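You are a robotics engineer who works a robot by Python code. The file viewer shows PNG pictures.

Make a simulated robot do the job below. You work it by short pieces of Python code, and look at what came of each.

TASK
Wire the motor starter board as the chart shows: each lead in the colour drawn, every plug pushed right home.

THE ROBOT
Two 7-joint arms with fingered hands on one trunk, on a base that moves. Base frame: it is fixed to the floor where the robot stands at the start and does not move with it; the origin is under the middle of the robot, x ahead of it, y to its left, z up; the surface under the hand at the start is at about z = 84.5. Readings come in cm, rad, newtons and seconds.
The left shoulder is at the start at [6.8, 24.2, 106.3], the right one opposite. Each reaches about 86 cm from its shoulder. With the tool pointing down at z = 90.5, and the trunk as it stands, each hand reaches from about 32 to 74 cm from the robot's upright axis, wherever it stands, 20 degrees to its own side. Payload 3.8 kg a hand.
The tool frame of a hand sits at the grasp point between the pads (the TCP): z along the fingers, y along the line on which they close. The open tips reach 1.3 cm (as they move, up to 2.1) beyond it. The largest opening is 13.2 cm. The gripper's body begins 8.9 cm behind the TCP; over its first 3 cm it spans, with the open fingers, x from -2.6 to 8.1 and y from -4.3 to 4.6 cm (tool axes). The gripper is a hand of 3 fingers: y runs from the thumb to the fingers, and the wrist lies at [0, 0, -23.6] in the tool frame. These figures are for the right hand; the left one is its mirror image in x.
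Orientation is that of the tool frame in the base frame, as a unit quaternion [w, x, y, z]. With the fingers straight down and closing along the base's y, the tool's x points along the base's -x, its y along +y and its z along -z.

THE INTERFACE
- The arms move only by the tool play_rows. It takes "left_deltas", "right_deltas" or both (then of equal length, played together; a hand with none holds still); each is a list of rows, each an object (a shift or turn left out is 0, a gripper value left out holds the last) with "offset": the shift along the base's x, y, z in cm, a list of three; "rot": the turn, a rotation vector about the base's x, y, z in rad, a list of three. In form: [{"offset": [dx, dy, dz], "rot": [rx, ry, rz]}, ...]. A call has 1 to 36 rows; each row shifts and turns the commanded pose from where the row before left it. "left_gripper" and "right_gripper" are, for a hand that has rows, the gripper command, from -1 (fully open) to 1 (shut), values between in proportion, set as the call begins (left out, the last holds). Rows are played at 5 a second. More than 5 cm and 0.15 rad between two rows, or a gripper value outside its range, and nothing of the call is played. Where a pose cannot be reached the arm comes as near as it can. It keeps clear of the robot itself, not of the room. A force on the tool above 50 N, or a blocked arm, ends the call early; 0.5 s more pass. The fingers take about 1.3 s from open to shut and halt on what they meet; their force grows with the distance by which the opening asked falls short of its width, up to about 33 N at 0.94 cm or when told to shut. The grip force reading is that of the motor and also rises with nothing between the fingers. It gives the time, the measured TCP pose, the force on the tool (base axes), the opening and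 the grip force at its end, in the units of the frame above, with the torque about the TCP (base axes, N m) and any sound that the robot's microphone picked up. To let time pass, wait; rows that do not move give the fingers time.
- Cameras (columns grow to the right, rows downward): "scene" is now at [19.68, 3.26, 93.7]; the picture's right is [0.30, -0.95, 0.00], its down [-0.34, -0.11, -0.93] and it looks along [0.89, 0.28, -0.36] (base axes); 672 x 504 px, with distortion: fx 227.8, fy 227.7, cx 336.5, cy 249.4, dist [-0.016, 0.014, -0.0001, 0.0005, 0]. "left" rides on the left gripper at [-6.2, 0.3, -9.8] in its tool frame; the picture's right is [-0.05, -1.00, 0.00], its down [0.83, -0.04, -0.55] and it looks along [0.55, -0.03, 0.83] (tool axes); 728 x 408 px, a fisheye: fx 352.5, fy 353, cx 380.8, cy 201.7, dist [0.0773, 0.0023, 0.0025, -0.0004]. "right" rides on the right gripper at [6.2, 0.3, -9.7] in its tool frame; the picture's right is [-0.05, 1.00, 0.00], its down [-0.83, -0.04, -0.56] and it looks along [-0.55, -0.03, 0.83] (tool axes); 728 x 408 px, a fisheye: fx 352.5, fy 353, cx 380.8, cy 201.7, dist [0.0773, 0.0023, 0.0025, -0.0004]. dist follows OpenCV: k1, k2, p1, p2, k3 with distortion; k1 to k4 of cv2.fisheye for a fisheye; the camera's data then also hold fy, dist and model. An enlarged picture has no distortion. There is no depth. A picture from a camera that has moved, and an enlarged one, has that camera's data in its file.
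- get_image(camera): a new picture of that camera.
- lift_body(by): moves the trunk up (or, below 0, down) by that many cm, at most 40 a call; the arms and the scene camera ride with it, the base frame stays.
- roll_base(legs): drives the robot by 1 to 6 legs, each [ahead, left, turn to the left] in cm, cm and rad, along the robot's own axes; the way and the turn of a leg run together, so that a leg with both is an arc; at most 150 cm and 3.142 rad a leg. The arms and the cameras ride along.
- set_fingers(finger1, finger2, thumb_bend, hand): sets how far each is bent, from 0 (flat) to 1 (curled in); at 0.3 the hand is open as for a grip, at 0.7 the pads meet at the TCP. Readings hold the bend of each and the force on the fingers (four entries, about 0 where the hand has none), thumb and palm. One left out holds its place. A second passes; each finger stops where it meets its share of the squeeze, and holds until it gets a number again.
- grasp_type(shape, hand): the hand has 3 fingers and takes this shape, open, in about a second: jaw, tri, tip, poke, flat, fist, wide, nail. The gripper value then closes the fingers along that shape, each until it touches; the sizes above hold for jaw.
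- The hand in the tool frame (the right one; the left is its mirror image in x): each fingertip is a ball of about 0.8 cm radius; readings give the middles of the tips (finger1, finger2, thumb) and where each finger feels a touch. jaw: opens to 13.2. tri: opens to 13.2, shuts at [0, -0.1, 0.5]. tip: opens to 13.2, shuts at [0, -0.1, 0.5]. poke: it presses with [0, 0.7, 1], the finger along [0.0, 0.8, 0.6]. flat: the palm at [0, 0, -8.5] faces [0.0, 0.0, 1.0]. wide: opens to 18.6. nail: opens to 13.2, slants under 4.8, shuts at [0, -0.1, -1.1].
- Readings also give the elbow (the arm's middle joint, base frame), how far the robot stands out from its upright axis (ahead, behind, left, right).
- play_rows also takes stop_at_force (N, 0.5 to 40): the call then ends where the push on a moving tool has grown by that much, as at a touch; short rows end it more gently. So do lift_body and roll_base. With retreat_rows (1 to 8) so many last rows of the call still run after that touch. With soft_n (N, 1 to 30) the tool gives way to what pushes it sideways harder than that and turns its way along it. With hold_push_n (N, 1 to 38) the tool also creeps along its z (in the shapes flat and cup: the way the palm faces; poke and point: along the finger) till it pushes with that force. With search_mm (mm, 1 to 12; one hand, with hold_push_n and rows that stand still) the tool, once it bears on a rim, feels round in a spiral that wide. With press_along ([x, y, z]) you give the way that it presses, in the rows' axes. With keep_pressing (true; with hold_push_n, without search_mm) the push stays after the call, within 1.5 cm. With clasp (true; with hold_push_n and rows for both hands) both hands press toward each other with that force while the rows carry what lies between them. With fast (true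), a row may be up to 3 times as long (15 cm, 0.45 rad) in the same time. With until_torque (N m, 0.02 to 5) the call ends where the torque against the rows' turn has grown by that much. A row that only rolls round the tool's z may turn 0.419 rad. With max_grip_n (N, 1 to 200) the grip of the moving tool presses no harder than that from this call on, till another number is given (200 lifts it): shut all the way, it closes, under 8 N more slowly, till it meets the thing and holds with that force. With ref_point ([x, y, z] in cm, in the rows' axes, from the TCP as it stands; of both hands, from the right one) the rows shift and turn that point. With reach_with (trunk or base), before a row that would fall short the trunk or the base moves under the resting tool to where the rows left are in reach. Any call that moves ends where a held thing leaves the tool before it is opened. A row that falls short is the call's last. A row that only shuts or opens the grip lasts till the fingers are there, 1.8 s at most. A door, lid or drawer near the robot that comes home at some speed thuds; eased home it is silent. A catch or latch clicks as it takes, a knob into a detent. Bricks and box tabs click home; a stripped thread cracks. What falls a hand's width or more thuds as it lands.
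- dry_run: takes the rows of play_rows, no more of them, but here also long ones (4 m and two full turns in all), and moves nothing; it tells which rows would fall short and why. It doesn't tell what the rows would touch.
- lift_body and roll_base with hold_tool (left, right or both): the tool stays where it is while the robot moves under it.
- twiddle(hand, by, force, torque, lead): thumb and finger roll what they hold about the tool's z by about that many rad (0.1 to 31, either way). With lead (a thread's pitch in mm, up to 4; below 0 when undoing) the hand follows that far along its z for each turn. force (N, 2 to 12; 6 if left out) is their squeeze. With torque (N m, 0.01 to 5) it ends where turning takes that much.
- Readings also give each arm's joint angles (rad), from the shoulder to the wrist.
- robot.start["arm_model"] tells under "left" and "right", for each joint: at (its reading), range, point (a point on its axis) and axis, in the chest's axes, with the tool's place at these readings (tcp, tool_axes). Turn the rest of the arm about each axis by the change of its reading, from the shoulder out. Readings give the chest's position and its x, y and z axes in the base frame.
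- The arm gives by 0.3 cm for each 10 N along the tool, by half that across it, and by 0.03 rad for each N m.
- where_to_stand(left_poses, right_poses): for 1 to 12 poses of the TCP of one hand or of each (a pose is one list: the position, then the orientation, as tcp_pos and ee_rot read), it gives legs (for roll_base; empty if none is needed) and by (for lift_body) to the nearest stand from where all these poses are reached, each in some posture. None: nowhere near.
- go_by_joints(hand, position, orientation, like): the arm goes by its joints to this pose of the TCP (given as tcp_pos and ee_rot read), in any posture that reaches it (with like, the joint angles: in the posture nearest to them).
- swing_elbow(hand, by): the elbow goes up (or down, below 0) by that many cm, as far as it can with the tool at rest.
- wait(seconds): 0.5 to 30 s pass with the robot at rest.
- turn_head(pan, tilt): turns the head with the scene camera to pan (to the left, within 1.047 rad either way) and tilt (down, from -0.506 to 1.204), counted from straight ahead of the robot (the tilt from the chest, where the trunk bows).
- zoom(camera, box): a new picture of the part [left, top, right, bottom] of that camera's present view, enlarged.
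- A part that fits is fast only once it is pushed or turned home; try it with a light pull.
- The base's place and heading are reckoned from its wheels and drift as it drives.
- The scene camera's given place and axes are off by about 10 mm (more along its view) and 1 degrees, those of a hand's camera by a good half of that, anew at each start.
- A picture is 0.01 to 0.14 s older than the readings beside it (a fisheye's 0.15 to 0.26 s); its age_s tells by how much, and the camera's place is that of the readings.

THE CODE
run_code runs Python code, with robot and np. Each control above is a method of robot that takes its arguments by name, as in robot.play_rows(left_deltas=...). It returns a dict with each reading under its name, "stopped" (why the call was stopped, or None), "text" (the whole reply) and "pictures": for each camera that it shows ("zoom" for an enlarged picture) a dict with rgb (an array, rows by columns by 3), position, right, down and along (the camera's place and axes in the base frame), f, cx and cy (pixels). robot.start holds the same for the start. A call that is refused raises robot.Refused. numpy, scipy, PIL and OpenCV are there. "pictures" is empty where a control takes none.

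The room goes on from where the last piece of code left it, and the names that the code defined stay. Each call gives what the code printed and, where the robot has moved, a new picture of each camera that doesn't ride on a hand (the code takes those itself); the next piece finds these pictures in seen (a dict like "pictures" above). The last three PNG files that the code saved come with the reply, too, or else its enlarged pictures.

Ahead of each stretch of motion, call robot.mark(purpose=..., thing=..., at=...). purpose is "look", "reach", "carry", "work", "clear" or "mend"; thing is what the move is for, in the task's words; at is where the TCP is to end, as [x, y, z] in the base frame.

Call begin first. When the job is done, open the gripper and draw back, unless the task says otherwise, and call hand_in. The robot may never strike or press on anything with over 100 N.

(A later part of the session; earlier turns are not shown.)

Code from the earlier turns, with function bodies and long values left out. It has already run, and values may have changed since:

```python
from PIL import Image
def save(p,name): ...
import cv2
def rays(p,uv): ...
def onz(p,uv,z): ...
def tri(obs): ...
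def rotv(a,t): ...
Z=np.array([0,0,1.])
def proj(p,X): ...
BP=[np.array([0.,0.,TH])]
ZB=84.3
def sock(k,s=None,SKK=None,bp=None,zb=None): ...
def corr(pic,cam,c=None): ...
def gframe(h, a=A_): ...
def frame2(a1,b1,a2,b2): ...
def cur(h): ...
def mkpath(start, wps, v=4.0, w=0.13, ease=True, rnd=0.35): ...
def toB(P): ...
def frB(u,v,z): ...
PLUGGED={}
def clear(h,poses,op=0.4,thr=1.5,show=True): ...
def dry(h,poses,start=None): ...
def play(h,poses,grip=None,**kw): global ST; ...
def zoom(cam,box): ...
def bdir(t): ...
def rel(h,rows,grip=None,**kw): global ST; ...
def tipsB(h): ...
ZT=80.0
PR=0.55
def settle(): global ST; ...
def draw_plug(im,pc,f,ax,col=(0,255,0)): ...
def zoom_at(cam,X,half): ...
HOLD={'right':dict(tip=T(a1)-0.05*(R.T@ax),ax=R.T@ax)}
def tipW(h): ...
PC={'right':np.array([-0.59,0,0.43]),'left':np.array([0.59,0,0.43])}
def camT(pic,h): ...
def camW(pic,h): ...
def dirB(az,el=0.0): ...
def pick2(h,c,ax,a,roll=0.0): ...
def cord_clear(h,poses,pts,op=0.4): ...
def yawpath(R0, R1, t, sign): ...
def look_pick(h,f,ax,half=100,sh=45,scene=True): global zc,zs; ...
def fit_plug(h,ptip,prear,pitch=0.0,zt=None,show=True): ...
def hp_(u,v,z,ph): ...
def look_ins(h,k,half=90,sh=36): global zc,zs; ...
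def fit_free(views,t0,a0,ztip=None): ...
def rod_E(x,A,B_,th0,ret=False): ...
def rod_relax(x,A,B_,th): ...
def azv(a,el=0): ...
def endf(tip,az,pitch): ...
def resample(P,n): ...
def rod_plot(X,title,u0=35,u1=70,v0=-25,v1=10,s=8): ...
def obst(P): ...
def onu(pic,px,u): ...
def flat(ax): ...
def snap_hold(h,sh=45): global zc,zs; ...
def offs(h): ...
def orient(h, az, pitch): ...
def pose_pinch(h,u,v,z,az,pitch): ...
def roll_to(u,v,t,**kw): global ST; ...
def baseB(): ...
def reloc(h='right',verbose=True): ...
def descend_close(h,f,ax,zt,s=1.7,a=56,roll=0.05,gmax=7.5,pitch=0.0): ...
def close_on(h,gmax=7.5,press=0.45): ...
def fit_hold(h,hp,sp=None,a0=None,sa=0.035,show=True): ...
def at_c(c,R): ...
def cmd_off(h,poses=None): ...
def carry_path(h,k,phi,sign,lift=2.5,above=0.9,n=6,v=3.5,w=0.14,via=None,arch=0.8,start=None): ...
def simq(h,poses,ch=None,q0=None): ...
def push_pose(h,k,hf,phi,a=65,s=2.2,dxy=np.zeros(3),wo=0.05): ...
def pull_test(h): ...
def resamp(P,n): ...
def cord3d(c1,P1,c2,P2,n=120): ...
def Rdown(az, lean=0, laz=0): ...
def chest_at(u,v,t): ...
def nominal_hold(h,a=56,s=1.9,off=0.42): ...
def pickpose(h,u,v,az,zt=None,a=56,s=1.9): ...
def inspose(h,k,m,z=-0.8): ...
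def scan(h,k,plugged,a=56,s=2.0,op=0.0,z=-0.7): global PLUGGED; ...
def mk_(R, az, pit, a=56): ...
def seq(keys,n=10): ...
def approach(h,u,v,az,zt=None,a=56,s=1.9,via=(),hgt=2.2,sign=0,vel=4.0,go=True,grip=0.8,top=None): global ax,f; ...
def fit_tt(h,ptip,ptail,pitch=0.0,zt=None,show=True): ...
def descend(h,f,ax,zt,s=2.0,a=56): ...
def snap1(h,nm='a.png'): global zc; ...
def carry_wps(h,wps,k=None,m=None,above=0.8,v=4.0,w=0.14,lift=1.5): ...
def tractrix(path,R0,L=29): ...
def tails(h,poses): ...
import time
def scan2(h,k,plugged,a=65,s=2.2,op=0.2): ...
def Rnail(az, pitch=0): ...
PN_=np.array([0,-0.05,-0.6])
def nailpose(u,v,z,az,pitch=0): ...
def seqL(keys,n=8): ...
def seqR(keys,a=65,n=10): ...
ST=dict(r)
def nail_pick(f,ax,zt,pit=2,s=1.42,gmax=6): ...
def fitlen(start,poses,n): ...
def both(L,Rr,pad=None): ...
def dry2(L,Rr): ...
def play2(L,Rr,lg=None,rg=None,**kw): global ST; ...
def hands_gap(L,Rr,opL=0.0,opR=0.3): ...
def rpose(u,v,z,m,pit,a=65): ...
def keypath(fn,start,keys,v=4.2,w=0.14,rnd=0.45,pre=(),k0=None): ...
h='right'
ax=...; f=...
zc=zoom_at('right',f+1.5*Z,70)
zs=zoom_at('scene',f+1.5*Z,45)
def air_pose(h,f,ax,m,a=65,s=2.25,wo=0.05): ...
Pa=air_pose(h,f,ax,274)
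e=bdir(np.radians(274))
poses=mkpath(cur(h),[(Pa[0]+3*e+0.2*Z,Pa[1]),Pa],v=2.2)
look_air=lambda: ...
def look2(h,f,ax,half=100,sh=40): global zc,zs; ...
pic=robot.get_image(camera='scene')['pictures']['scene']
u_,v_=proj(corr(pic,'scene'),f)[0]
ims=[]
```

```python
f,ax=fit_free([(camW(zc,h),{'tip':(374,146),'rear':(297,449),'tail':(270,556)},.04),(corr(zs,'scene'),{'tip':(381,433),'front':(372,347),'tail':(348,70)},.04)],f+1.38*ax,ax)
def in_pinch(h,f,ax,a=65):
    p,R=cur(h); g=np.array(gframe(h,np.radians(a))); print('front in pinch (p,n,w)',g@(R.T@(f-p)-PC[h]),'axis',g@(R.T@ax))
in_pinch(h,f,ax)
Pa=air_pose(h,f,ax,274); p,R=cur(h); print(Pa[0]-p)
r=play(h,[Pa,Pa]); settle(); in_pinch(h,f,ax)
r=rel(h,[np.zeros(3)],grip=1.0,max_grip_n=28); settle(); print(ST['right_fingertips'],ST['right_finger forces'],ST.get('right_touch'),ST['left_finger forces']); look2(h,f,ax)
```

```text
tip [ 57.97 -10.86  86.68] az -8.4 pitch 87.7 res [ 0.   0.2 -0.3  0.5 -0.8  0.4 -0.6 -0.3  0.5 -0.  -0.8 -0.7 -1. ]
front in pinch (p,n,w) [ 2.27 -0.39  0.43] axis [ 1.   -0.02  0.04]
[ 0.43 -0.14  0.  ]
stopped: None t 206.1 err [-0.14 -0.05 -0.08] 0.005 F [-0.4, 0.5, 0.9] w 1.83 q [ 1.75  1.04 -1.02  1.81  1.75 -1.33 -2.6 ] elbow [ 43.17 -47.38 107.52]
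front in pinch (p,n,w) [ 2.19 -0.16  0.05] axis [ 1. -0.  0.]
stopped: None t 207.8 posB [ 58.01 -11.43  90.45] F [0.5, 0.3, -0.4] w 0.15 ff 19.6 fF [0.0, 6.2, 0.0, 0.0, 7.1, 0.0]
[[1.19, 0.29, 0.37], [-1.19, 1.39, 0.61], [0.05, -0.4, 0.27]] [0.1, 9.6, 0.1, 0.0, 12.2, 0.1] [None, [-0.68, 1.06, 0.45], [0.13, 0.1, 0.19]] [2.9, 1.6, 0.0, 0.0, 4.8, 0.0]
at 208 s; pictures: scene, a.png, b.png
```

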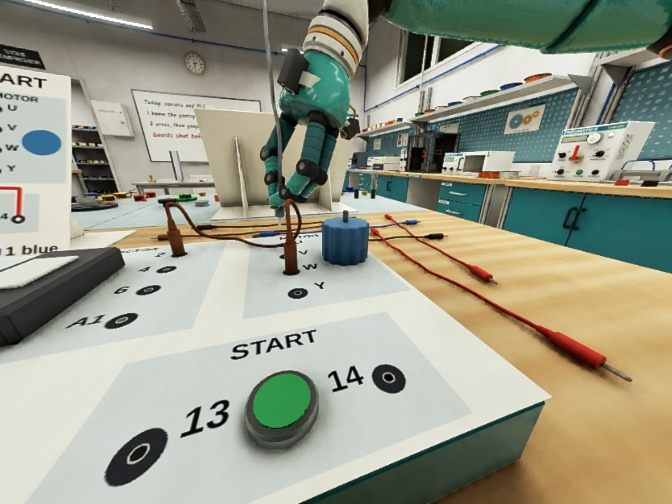

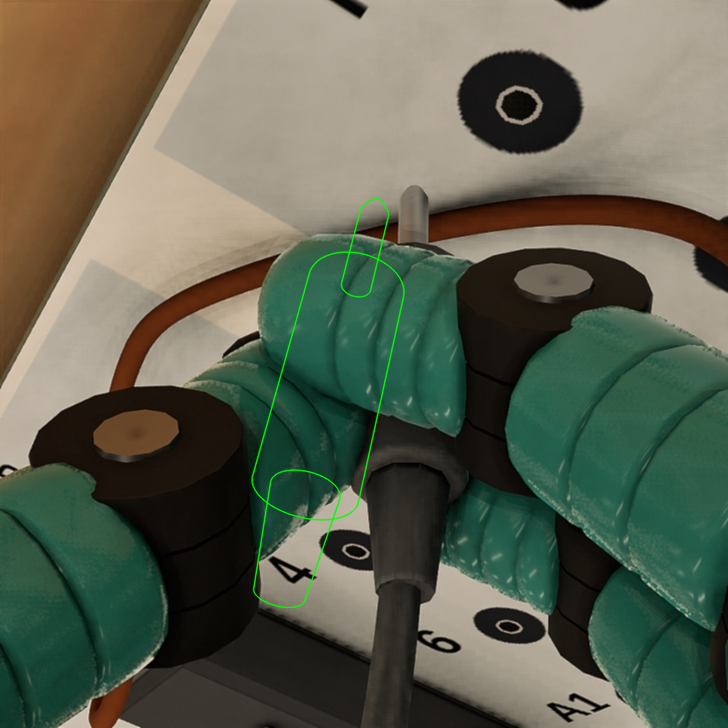

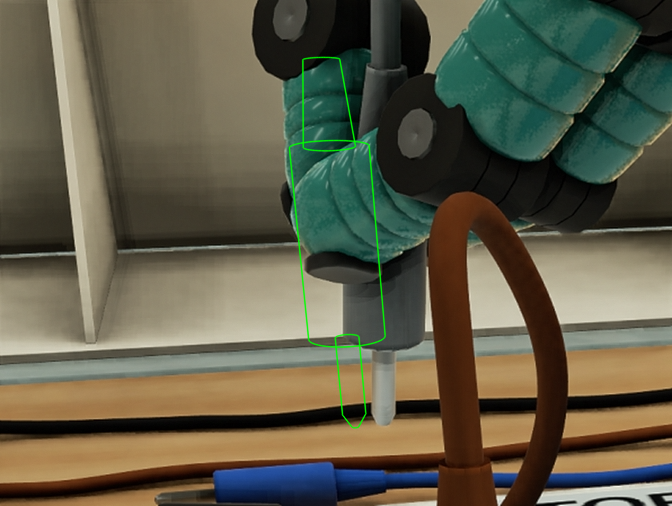

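```python
def set_hold(h,f,ax):
    p,R=cur(h); HOLD[h]=dict(tip=R.T@(f+1.38*ax-p),ax=R.T@ax); in_pinch(h,f,ax); T=np.array(ST[h+'_fingertips']); H=HOLD[h]; o=[]
    for t in T:
        d=H['tip']-t; s_=d@H['ax']-1.38; d=d-H['ax']*(d@H['ax']); o.append((round(float(np.linalg.norm(d)),2),round(float(s_),2)))
    print('tips dist,s',o,'tool ax',H['ax'])
f,ax=fit_free([(camW(zc,h),{'tip':(415,186),'rear':(414,476),'tail':(404,590)},.04),(corr(zs,'scene'),{'tip':(384,424),'front':(385,346),'tail':(388,66)},.04)],f+1.38*ax,ax); set_hold(h,f,ax)
settle(); look2(h,f,ax); print(ST['right_fingertips'],ST['right_finger forces'])
```

```text
tip [ 57.73 -11.29  86.67] az 25.9 pitch 79.8 res [ 0.  -0.8  0.6 -1.8  1.9  0.2  0.5  0.6  2.1  0.7 -1.1  1.1  1.6]
front in pinch (p,n,w) [2.23 0.29 0.57] axis [ 0.99 -0.13 -0.07]
tips dist,s [(1.42, 1.51), (1.15, 2.1), (1.27, 2.07)] tool ax [0.37 0.06 0.93]
[[1.19, 0.29, 0.37], [-1.19, 1.39, 0.61], [0.05, -0.4, 0.27]] [0.1, 9.7, 0.0, 0.0, 12.1, 0.1]
at 209 s; pictures: scene, a.png, b.png
```

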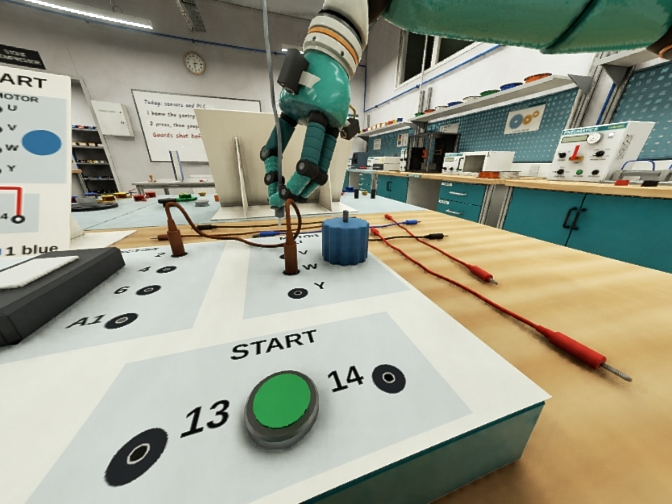

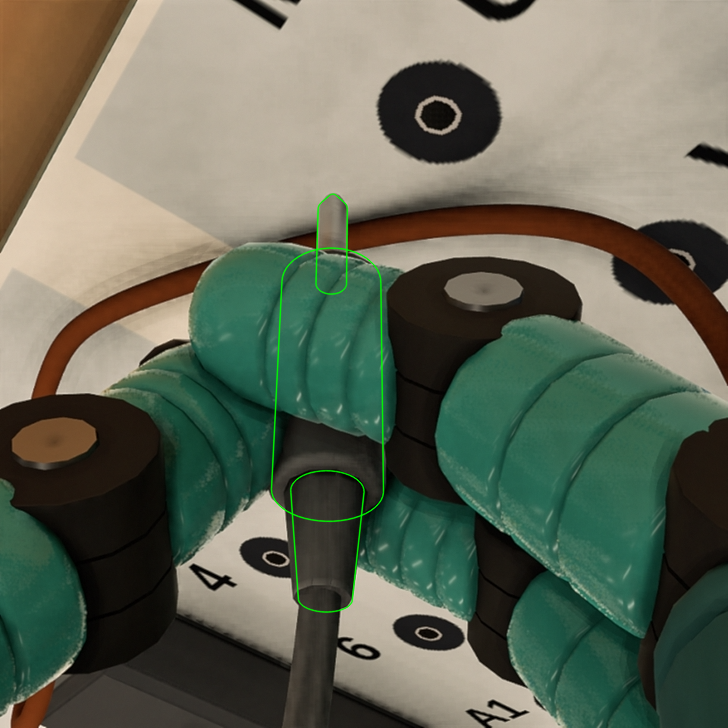

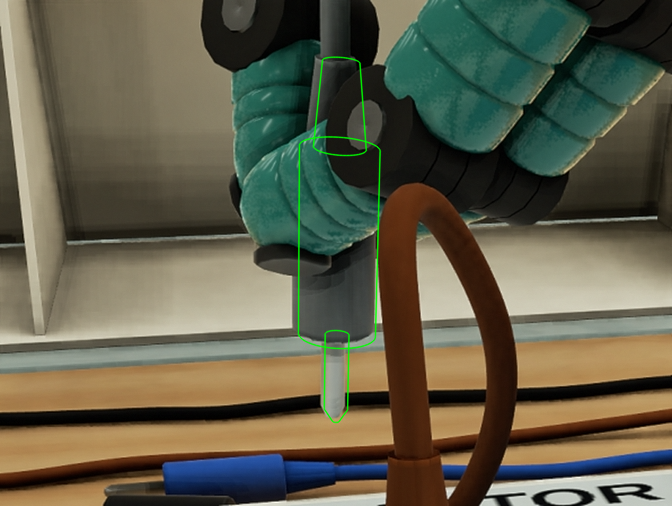

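```python
f,ax=fit_free([(camW(zc,h),{'tip':(332,194),'rear':(326,486),'tail':(321,598)},.04),(corr(zs,'scene'),{'tip':(335,422),'front':(334,341),'tail':(335,57)},.04)],f+1.38*ax,ax); set_hold(h,f,ax)
def upright(h,tip,yaw=0.0):
    p,R=cur(h); a=R@HOLD[h]['ax']; c=np.cross(a,-Z); R2=rotv(Z,yaw)@rotv(c/np.linalg.norm(c),np.arcsin(np.linalg.norm(c)))@R; return tip-R2@HOLD[h]['tip'],R2
Pu=upright(h,sock('U')+0.7*Z); clear(h,[Pu,(Pu[0]-2.1*Z,Pu[1])],-0.3); print(dry(h,[Pu,(Pu[0]-3.5*Z,Pu[1])]).split('\n')[0])
p,R=cur('left'); L=mkpath((p,R),[(p-6.5*Z+4*bdir(0.6),R)],v=2.2); Rr=mkpath(cur(h),[Pu],v=0.7,w=0.06); L,Rr=both(L,Rr); print(len(L)); hands_gap(L,Rr)
if dry2(L,Rr):
    robot.mark(purpose='carry',thing='grey lead plug to socket U',at=[float(x) for x in Pu[0]])
    play2(L,Rr); settle(); look_ins(h,'U'); print(ST['right_fingertips'])
```

```text
tip [ 57.73 -11.28  86.63] az 23.6 pitch 80.3 res [-0.   0.2  0.4 -0.7  1.  -0.3 -0.1 -0.   0.3  0.5 -1.8  0.4  2.3]
front in pinch (p,n,w) [2.27 0.28 0.56] axis [ 0.99 -0.12 -0.06]
tips dist,s [(1.42, 1.54), (1.15, 2.14), (1.25, 2.11)] tool ax [0.38 0.07 0.92]
clear {'board': (0.65, 'f1', 1)}
every row is in reach
5
hands gap (3.6, 'thumb', 'wrist', 4)
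every row is in reach
stopped: None t 210.3
  left err [-0.02 -0.13  0.06] w 0.6 fF [2.7, 1.8, 0.1, 0.0, 4.7, 0.0] q [ 2.63  0.76 -1.46  1.73 -1.89  1.54 -0.01]
  right err [ 0.13 -0.03  0.2 ] w 0.08 fF [0.1, 9.4, 0.0, 0.0, 11.6, 0.0] q [ 1.78  0.95 -1.06  1.66  1.83 -1.46 -2.63]
tip px [345.75 346.11] tail px [331.62 786.7 ] socket px [354.91 296.86]
tip px [347.3  315.05] tail px [315.   -89.72] socket px [349.09 382.58]
[[1.19, 0.29, 0.37], [-1.19, 1.39, 0.61], [0.05, -0.4, 0.27]]
at 211 s; pictures: scene, a.png, b.png
```

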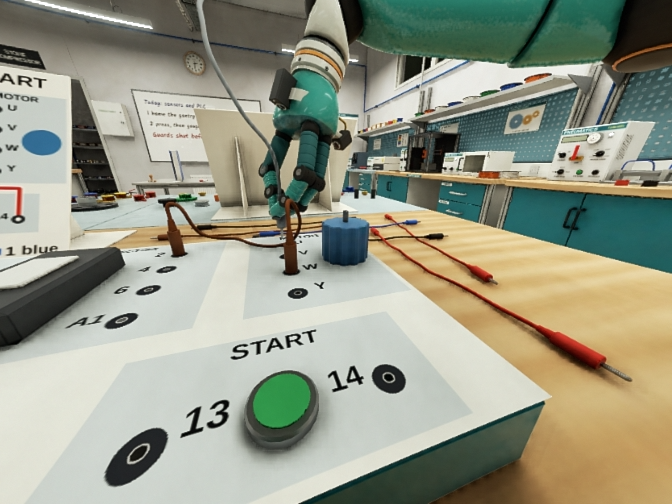

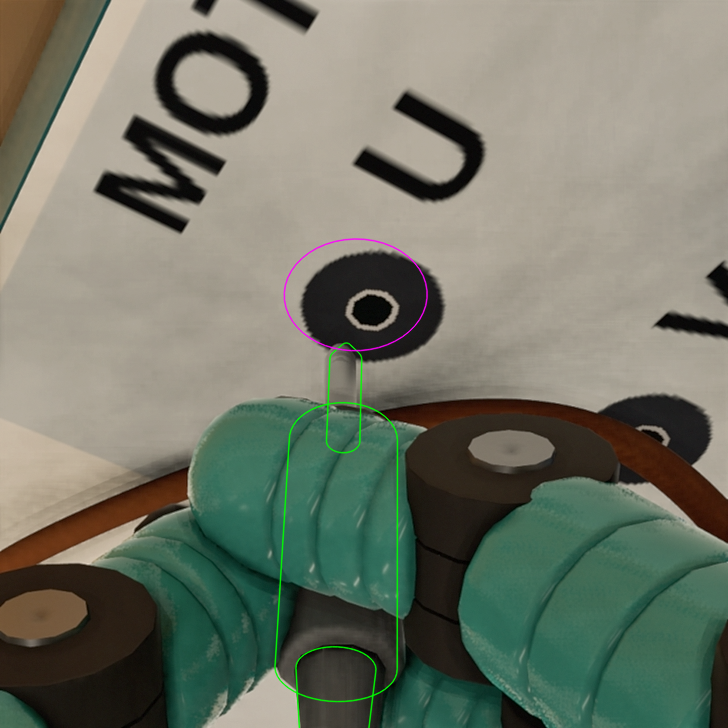

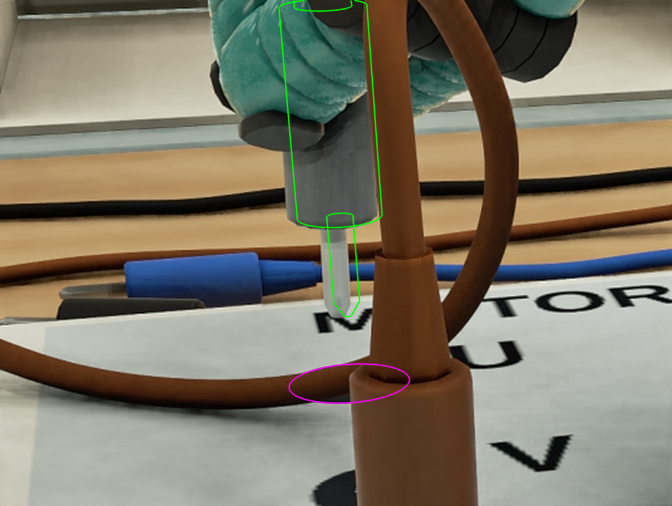

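```python
def rel1(h,k,th,hh,ts=None):
    pc=camW(zc,h); H_=onz(pc,[hh],ZB)[0]; off=sock(k)-H_; pc['position']=pc['position']+off   # anchor the hand camera on the hole
    if ts is None:
        t0=tipW(h)[0]+off; T_=pc['position']+rays(pc,th)[0]*np.linalg.norm(t0-pc['position']); e=0
    else: T_,e=tri([(pc,th),(corr(zs,'scene'),ts)])
    d=sock(k)-T_; print('anchor',off,'errs',e,'hole-tip (u,v,z)',rotv(Z,-BP[-1][2])@d); return d
d1=rel1(h,'U',(342,344),(372,310)); d=rel1(h,'U',(342,344),(372,310),(338,318))
```

```text
anchor [0.27 0.02 0.  ] errs 0 hole-tip (u,v,z) [-0.44  0.11 -0.9 ]
anchor [0.27 0.02 0.  ] errs [0.03, 0.03] hole-tip (u,v,z) [-0.39 -0.03 -0.79]
at 211 s; pictures: none, as the robot has not moved
```

```python
robot.mark(purpose='work',thing='grey lead plug into socket U',at=[float(x) for x in cur(h)[0]+d-1.38*Z])
z0=cur(h)[0][2]
r=rel(h,[np.r_[d[:2],-0.25],-0.25*Z,-0.3*Z,-0.3*Z,-0.3*Z,-0.3*Z,-0.2*Z],stop_at_force=4.0); settle()
print(z0-cur(h)[0][2],ST['right_mean force'],ST['right_finger forces'],ST['right_fingertips']); look_ins(h,'U')
```

```text
stopped: stopped in row 7 (right hand): the force on the tool changed by as much as was asked; the commanded pose now lies on the row's line, as far along as the tool got t 212.8 posB [ 57.65 -11.32  87.59] F [-0.3, -0.2, -0.8] w 0.04 ff 20.8 fF [0.0, 12.1, 0.0, 0.0, 17.8, 0.0]
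1.5100000000000051 [-0.09, -0.16, 0.02] [0.0, 8.5, 0.1, 0.1, 11.1, 0.0] [[1.18, 0.3, 0.24], [-1.18, 1.39, 0.51], [-0.02, -0.34, 0.28]]
tip px [333.42 346.49] tail px [319.31 786.38] socket px [320.68 375.52]
tip px [348.91 316.34] tail px [316.97 -77.27] socket px [348.93 270.77]
at 213 s; pictures: scene, a.png, b.png
```

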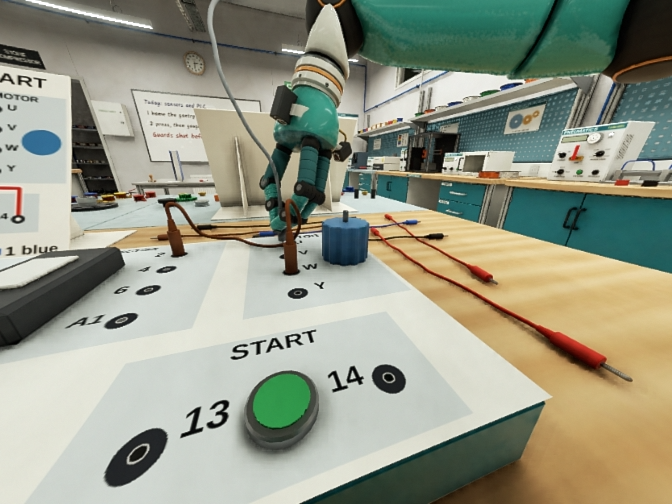

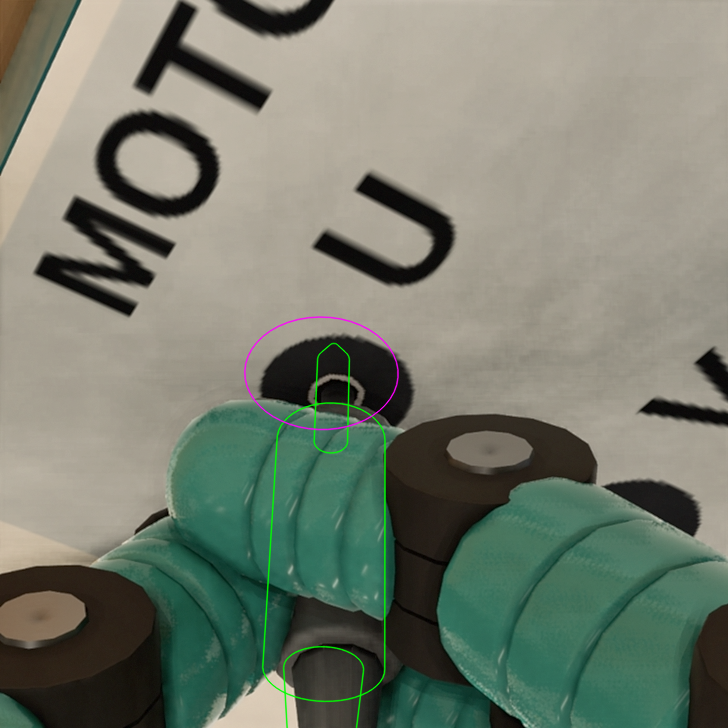

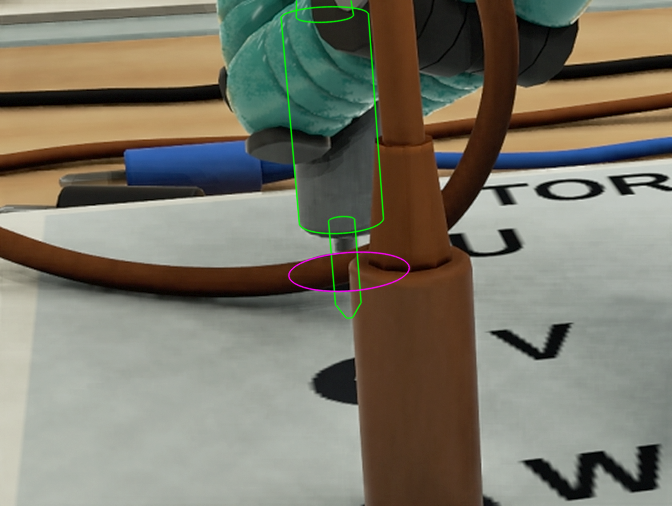

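```python
def heard(r): return [l for l in r['text'].split('\n') if 'heard' in l]
z0=cur(h)[0][2]
r=rel(h,[-0.3*Z]*6,stop_at_force=20,max_grip_n=32); print(heard(r),z0-cur(h)[0][2],ST['right_fingertips'],tipsB(h)[:,2]-ZB); look_ins(h,'U')
```

```text
stopped: None t 215.0 posB [ 57.8  -11.03  86.44] F [2.9, 4.1, 9.1] w 0.05 ff 31.4 fF [0.1, 15.6, 0.0, 0.1, 29.8, 0.1]
['heard: snap'] 1.2000000000000028 [[1.17, 0.13, 0.11], [-1.2, 0.77, 0.46], [0.02, 0.05, -0.05]] [1.39 1.91 1.97]
tip px [337.32 359.13] tail px [323.24 797.95] socket px [349.   462.56]
tip px [343.19 312.66] tail px [314.8  -67.67] socket px [360.62 187.24]
at 215 s; pictures: scene, a.png, b.png
```

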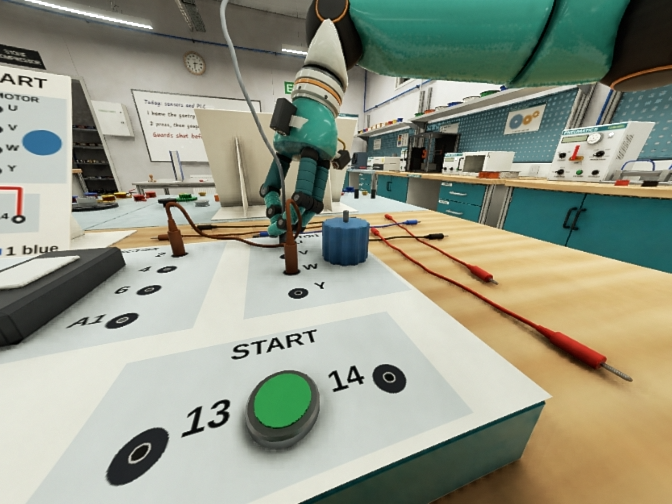

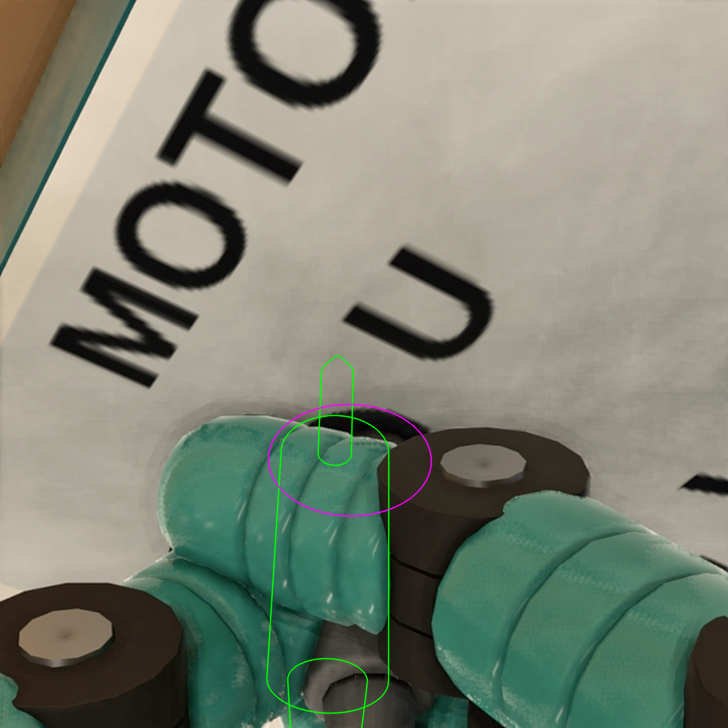

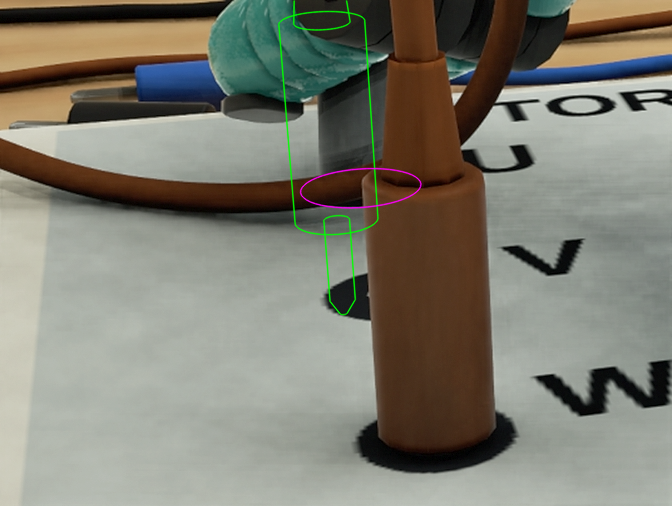

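```python
def pull_test(h,N=3.0):
    F=np.array(ST[h+'_ft_force']); z0=cur(h)[0][2]; lat=np.r_[F[:2]*0.04,0]
    r=rel(h,[lat+float(np.clip(0.06*F[2],0.1,1.0))*Z,np.zeros(3)]); F0=r[h+'_ft_force'][2]
    r=rel(h,[0.15*Z]*7,stop_at_force=float(max(2.5,N+F0))); print(heard(r),'rose',round(cur(h)[0][2]-z0,2)); return r
r=pull_test(h); look_ins(h,'U')
```

```text
stopped: None t 215.7 posB [ 57.81 -11.01  86.49] F [2.4, 4.1, 0.5] w 0.04 ff 31.8 fF [0.0, 15.7, 0.0, 0.1, 27.8, 0.0]
stopped: stopped in row 7 (right hand): the force on the tool changed by as much as was asked; the commanded pose now lies on the row's line, as far along as the tool got t 217.6 posB [ 58.   -10.93  86.65] F [2.9, 1.9, -0.2] w 0.0 ff 32.2 fF [0.0, 15.4, 0.0, 0.0, 25.5, 0.1]
[] rose 0.21
tip px [362.62 349.66] tail px [348.48 790.62] socket px [397.13 441.55]
tip px [344.11 311.52] tail px [311.12 -68.49] socket px [368.19 205.28]
at 218 s; pictures: scene, a.png, b.png
```

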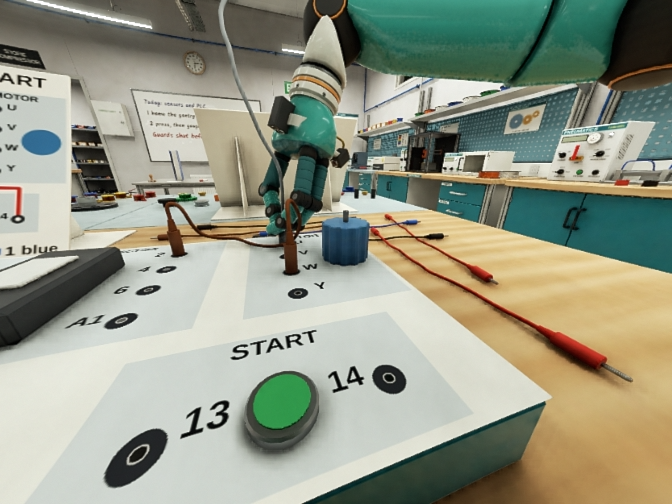

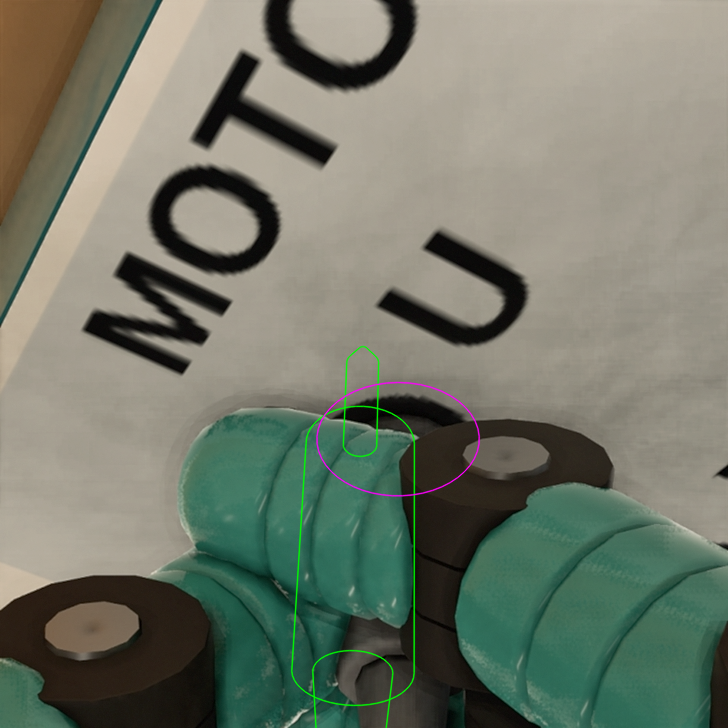

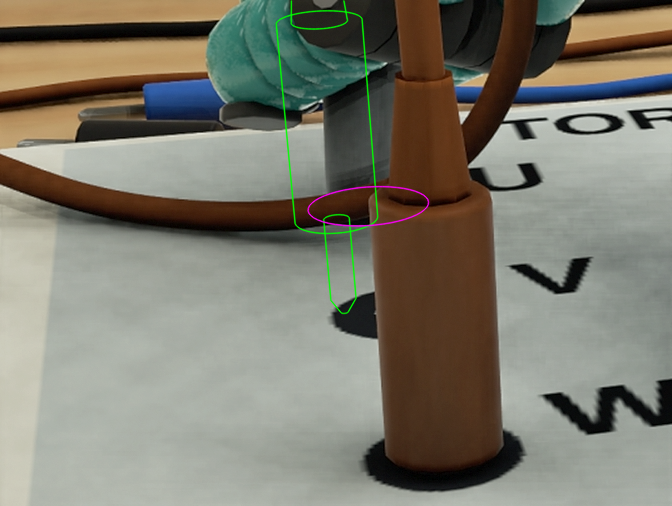

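```python
PLUGGED['U']='grey'
def lkey():
    p,R=cur('left'); n=-R[:,0]; return np.r_[toB(p+R@PN_)[0],np.degrees(np.arctan2(n[1],n[0])-BP[-1][2]),np.degrees(np.arcsin(n[2]))]
def rkey(a=65):
    p,R=cur('right'); p_,n_,w_=gframe('right',np.radians(a)); ax_=R@p_; w=R@w_; n=R@n_; m=np.degrees(np.arctan2(n[1],n[0])-BP[-1][2])+90
    return np.r_[toB(p+R@PC['right'])[0],m%360,np.degrees(np.arctan2(-ax_[2],w[2]))]
print(lkey(),rkey())
p,R=cur('right'); e=bdir(np.radians(295))
pre=[(p,R),(p+0.8*e+0.2*Z,R),(p+2.2*e+1.2*Z,R)]
Rr=keypath(rpose,None,[(60,-17,92.5,265,88),(64,-21,97,200,70),(67,-17,95,130,40),(67.5,-7,90,87,16)],pre=pre)
p,R=cur('left')
L=keypath(nailpose,None,[(70,-6,105,20,35),(72,-1,92,50,15),(68.5,6.5,84.5,83,2),(68,7.5,81.3,85,0)],pre=[(p,R)]*3,v=3.6)
print(len(L),len(Rr)); L,Rr=both(L,Rr,pad='left'); clear('left',L,0,thr=2); clear('right',Rr,0.3); hands_gap(L,Rr); dry2(L,Rr)
```

```text
[ 64.72  -9.08 117.29   0.21  54.68] [ 57.65 -10.32  86.47 274.02  86.24]
18 30
clear {'table': (-0.5, 'f1', 29), 'board': (1.7, 'f2', 17)}
clear {'board': (0.42, 'f1', 0), 'plugU': (-0.66, 'f2', 1)}
hands gap (4.8, 'wrist', 'wrist', 8)
every row is in reach
at 218 s; pictures: scene
```

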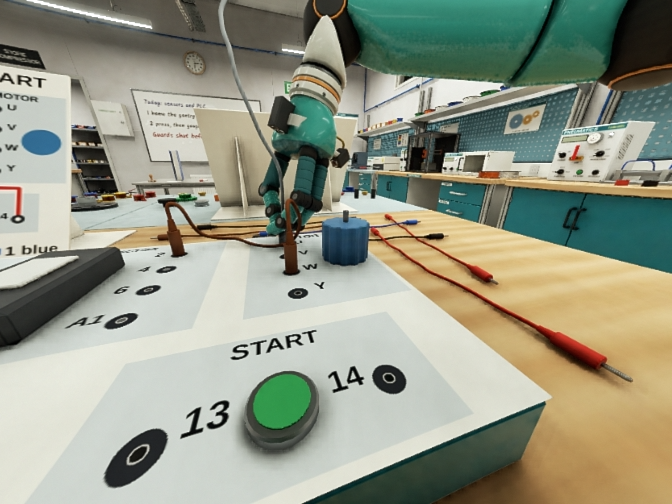

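```python
p,R=cur('right'); e1=bdir(np.radians(245)); e=bdir(np.radians(285))
pre=[(p+0.6*e1,R),(p+1.25*e1+0.1*Z,R),(p+1.25*e1+1.2*e+0.6*Z,R),(p+1.25*e1+2.4*e+2*Z,R)]
Rr=keypath(rpose,None,[(60,-17,93,265,88),(64,-21,97,200,70),(67,-17,95,130,40),(67.5,-7,90,87,16)],pre=pre,w=0.148)
p,R=cur('left')
L=keypath(nailpose,None,[(70,-6,105,20,35),(72,-1,92,50,15),(68.5,6.5,84.5,83,2),(68,7.5,81.2,85,0)],pre=[(p,R)]*4,v=3.0)
print(len(L),len(Rr)); L,Rr=both(L,Rr,pad='left'); clear('right',Rr,0.4); hands_gap(L,Rr)
if dry2(L,Rr):
    robot.mark(purpose='carry',thing='grey lead, second plug',at=[float(x) for x in L[-1][0]])
    play2(L,Rr,rg=0.76); settle(); print(tipsB('left')[:,2]-ZT)
    R_=robot.get_image(camera='right')['pictures']['right']; Image.fromarray(cv2.resize(R_['rgb'],None,fx=1.6,fy=1.6,interpolation=cv2.INTER_CUBIC)).save('a.png')
    L_=robot.get_image(camera='left')['pictures']['left']; Image.fromarray(cv2.resize(L_['rgb'],None,fx=1.6,fy=1.6,interpolation=cv2.INTER_CUBIC)).save('b.png')
    zs=zoom_at('scene',frB(58,-4,87),80); save(zs,'c.png')
```

```text
21 30
clear {'board': (0.41, 'f1', 0), 'motor': (1.11, 'f1', 1), 'plugU': (0.03, 'f2', 0)}
hands gap (3.5, 'wrist', 'wrist', 10)
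every row is in reach
stopped: None t 224.0
  left err [ 0.07 -0.02  0.09] w 0.65 fF [2.9, 2.1, 0.0, 0.1, 5.2, 0.0] q [ 1.94  0.88 -1.49  1.34 -1.47  1.39  0.82]
  right err [-0.23 -0.18  0.22] w 1.47 fF [0.0, 0.0, 0.0, 0.0, 0.0, 0.0] q [ 1.7   0.96 -1.07  1.46  2.05 -0.99  0.22]
[1.79 1.78 1.88]
at 224 s; pictures: scene, a.png, b.png, c.png
```

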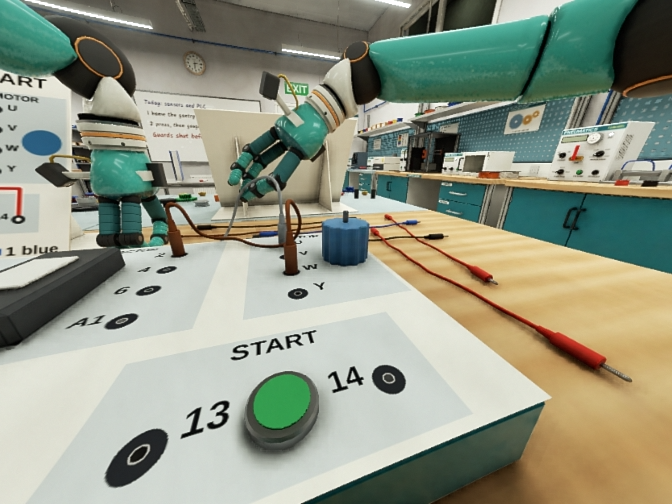

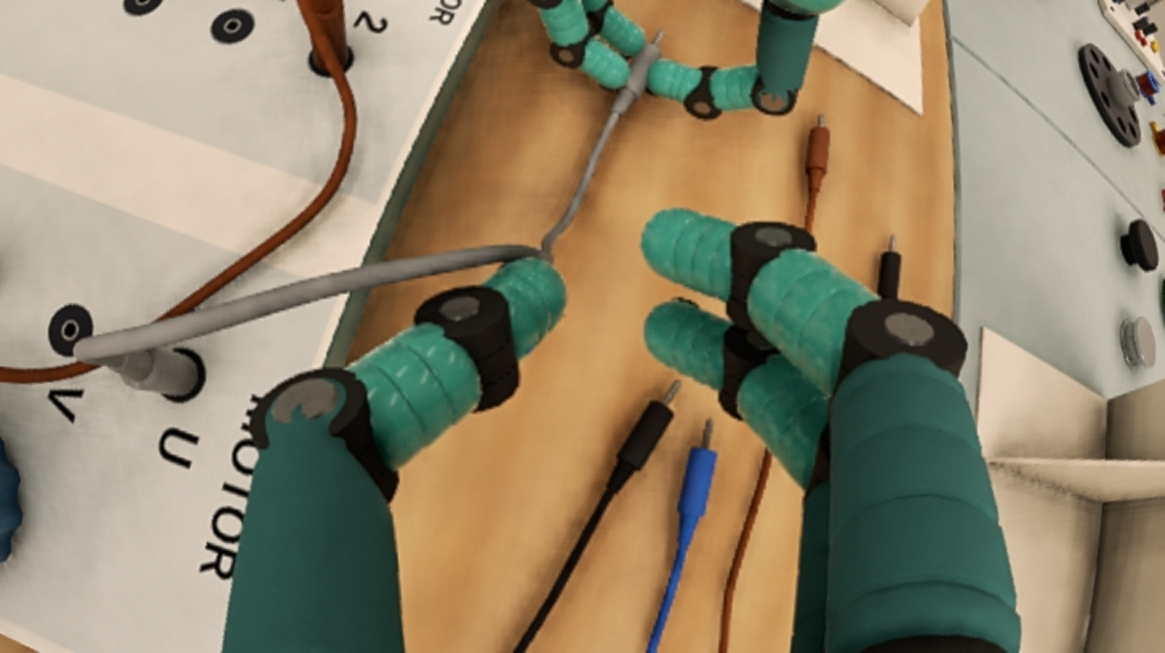

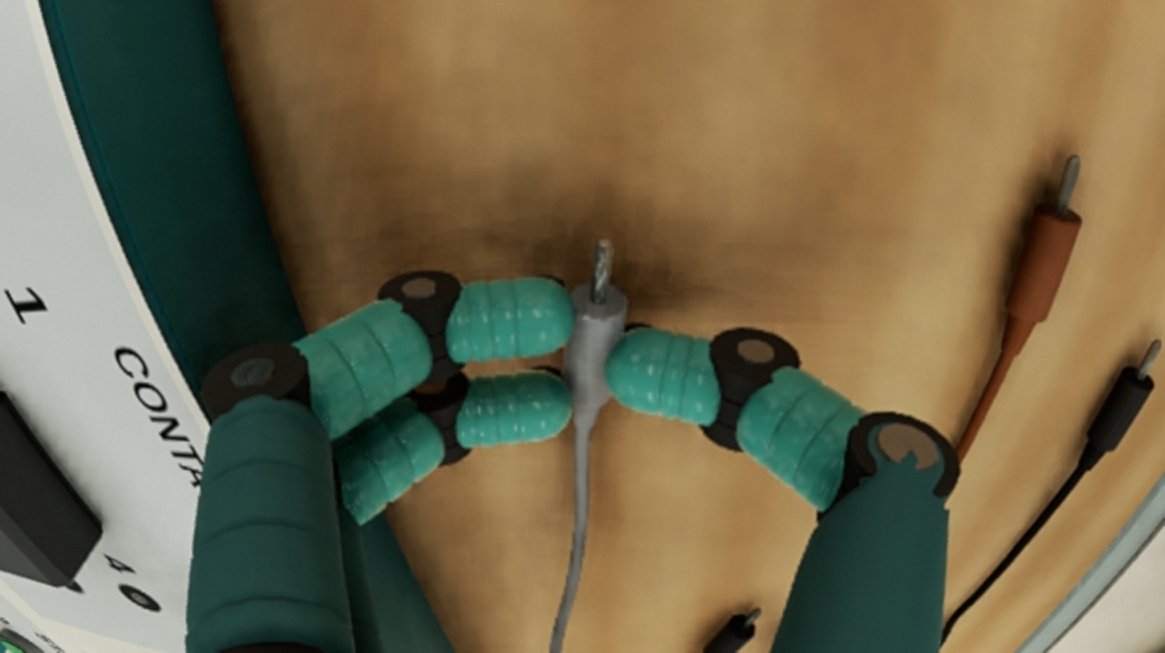

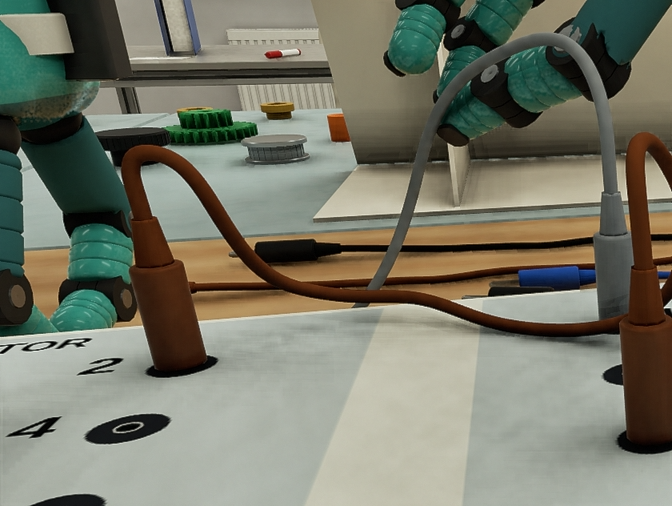

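```python
def stage_release(zt,hR=3.0,right=True):
    global f,ax
    p,R=cur('left'); dz=tipsB('left')[:,2].min()-zt-0.85
    rel('left',[-0.6*dz*Z,-0.4*dz*Z],stop_at_force=3.0)
    p,R=cur('left'); ax=flat(-R[:,0]); f=p+R@np.array([0,-0.08,-1.0])+1.45*ax; f[2]=zt+PR
    rel('left',[np.zeros(3),0.7*Z,1.0*Z],grip=0.76)
    return f,ax
def press_pose(f,ax,zt,hgt,d=1.42,y=0.62):
    az=np.degrees(np.arctan2(ax[1],ax[0])-BP[-1][2]); R=Rnail(az,0); c=f+d*ax; c[2]=zt+hgt
    return c-R@np.array([1.2,y-0.1,-0.27]),R
def tilted(f,ax,zt,pit=np.radians(15.5)):
    a=flat(ax); at=a*np.cos(pit)-Z*np.sin(pit); f2=f+PR*np.sin(pit)*a; f2[2]=zt+PR*np.cos(pit); return f2,at
def pick_pose(f,ax,zt,a=65,s=2.2,wo=0.0):
    ft,at=tilted(f,ax,zt); p_,n_,w_=gframe('right',np.radians(a)); R=frame2(p_,w_,at,Z); return ft-s*at-wo*(R@w_)-R@PC['right'],R
robot.mark(purpose='carry',thing='grey lead, second plug',at=[float(x) for x in cur('left')[0]-0.9*Z])
f,ax=stage_release(ZT)
Pp=press_pose(f,ax,ZT,1.5); Pk=pick_pose(f,ax,ZT)
p,R=cur('left'); L=mkpath((p,R),[(Pp[0]+0.3*Z,Pp[1]),Pp],v=1.2); Rr=mkpath(cur('right'),[(Pk[0]+4*Z-3*ax,Pk[1]),(Pk[0]+2.2*Z,Pk[1])],v=3)
L,Rr=both(L,Rr,pad='left'); clear('left',L+[press_pose(f,ax,ZT,0.45)],-0.3,thr=2); clear('right',Rr+[Pk],0.3); hands_gap(L,Rr,-0.5); hands_gap([press_pose(f,ax,ZT,0.45)],[Pk],-0.5)
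if dry2(L,Rr):
    robot.mark(purpose='reach',thing='grey lead plug for socket 6',at=[float(x) for x in Pk[0]])
    play2(L,Rr,lg=0.97); settle(); look_pick('left',f,ax,110,scene=False); zl=zc; Image.open('a.png').save('b.png'); look_pick('right',f,ax,110,scene=False); print(ST['left_fingertips'])
```

```text
stopped: stopped in row 2 (left hand): the force on the tool changed by as much as was asked; the commanded pose now lies on the row's line, as far along as the tool got t 225.7 posB [68.11  7.5  80.16] F [0.4, 1.1, 1.0] w 0.61 ff 6.3 fF [2.7, 2.4, 0.0, 0.0, 5.2, 0.0]
stopped: None t 227.4 posB [67.84  7.34 81.73] F [0.1, -1.0, -0.4] w 1.51 ff 0.1 fF [0.1, 0.0, 0.0, 0.0, 0.0, 0.1]
clear {'table': (-1.02, 'f1', 7), 'chart': (0.84, 'cam', 7)}
clear {'table': (0.19, 'thumb', 7), 'board': (0.86, 'thumb', 7)}
hands gap (1.3, 'f2', 'f1', 6)
hands gap (1.0, 'f2', 'f1', 0)
every row is in reach
stopped: None t 229.4
  left err [ 0.11  0.14 -0.24] w 0.03 fF [0.0, 0.1, 0.1, 0.0, 0.0, 0.1] q [ 1.92  0.95 -1.48  1.33 -1.47  1.39  0.73]
  right err [ 0.16 -0.13  0.02] w 1.47 fF [0.0, 0.0, 0.1, 0.0, 0.1, 0.0] q [ 1.73  0.58 -1.17  1.21  1.89 -0.83  0.3 ]
hand px tip,rear,tail [384.33 212.92 385.61 428.09 385.91 479.18]
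hand px tip,rear,tail [437.54 221.87 344.93 479.99 315.18 562.92]
[[-1.21, 0.33, -1.19], [1.15, 0.36, -1.09], [-0.06, -0.64, -1.29]]
at 231 s; pictures: scene, b.png, a.png
```

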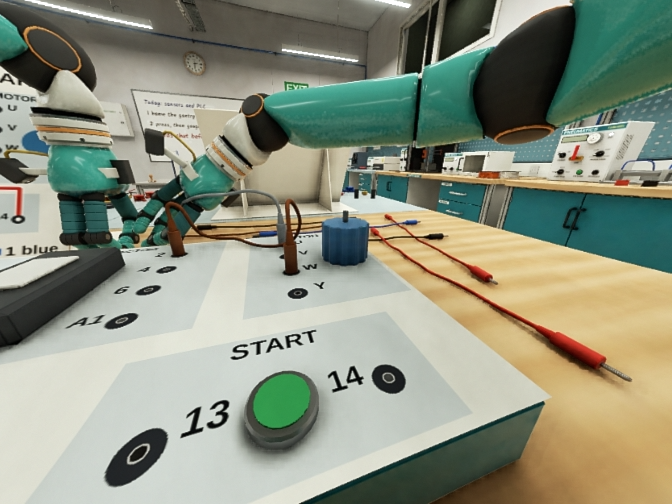

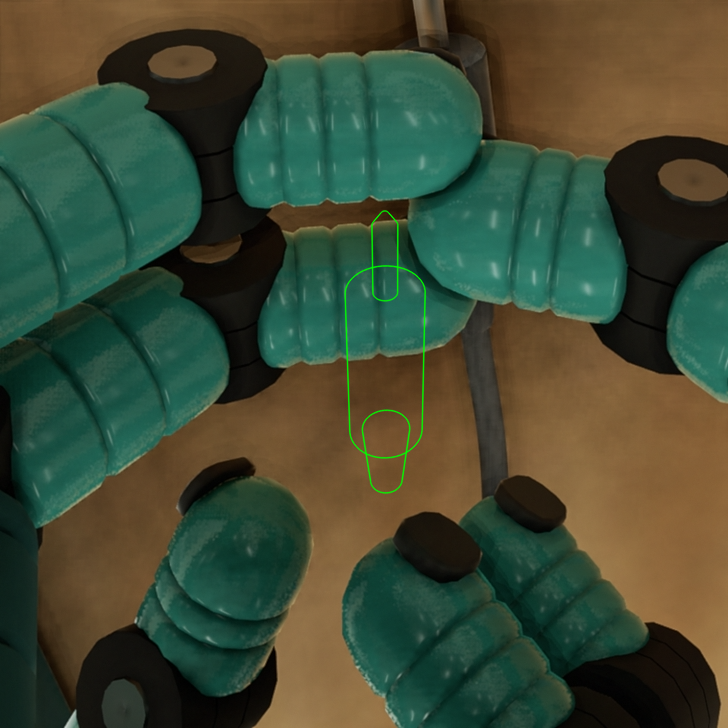

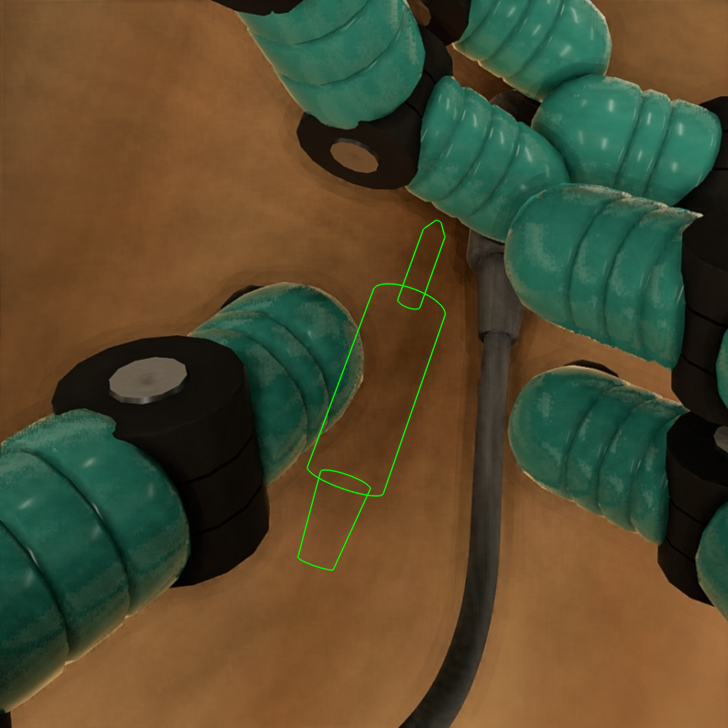

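```python
zr=zc; zl=zoom('left',[250,30,520,300]); save(zl,'a.png')
print(toB(onz(camW(zr,'right'),[(499,336),(503,252)],ZT+.55)))
R_=robot.get_image(camera='right')['pictures']['right']; Image.fromarray(cv2.resize(R_['rgb'],None,fx=1.6,fy=1.6,interpolation=cv2.INTER_CUBIC)).save('b.png')
L_=robot.get_image(camera='left')['pictures']['left']; Image.fromarray(cv2.resize(L_['rgb'],None,fx=1.6,fy=1.6,interpolation=cv2.INTER_CUBIC)).save('c.png'); print(ST['left_finger forces'],tipsB('left'),tipsB('right'))
```

```text
[[69.77  8.93 80.55]
 [69.53 10.23 80.55]]
[0.0, 0.0, 0.1, 0.0, 0.0, 0.0] [[68.98 12.83 82.19]
 [68.74 10.48 82.09]
 [69.84 11.6  82.29]] [[68.97  8.35 85.06]
 [69.92  6.94 83.58]
 [66.42  6.77 83.09]]
at 232 s; pictures: a.png, b.png, c.png
```

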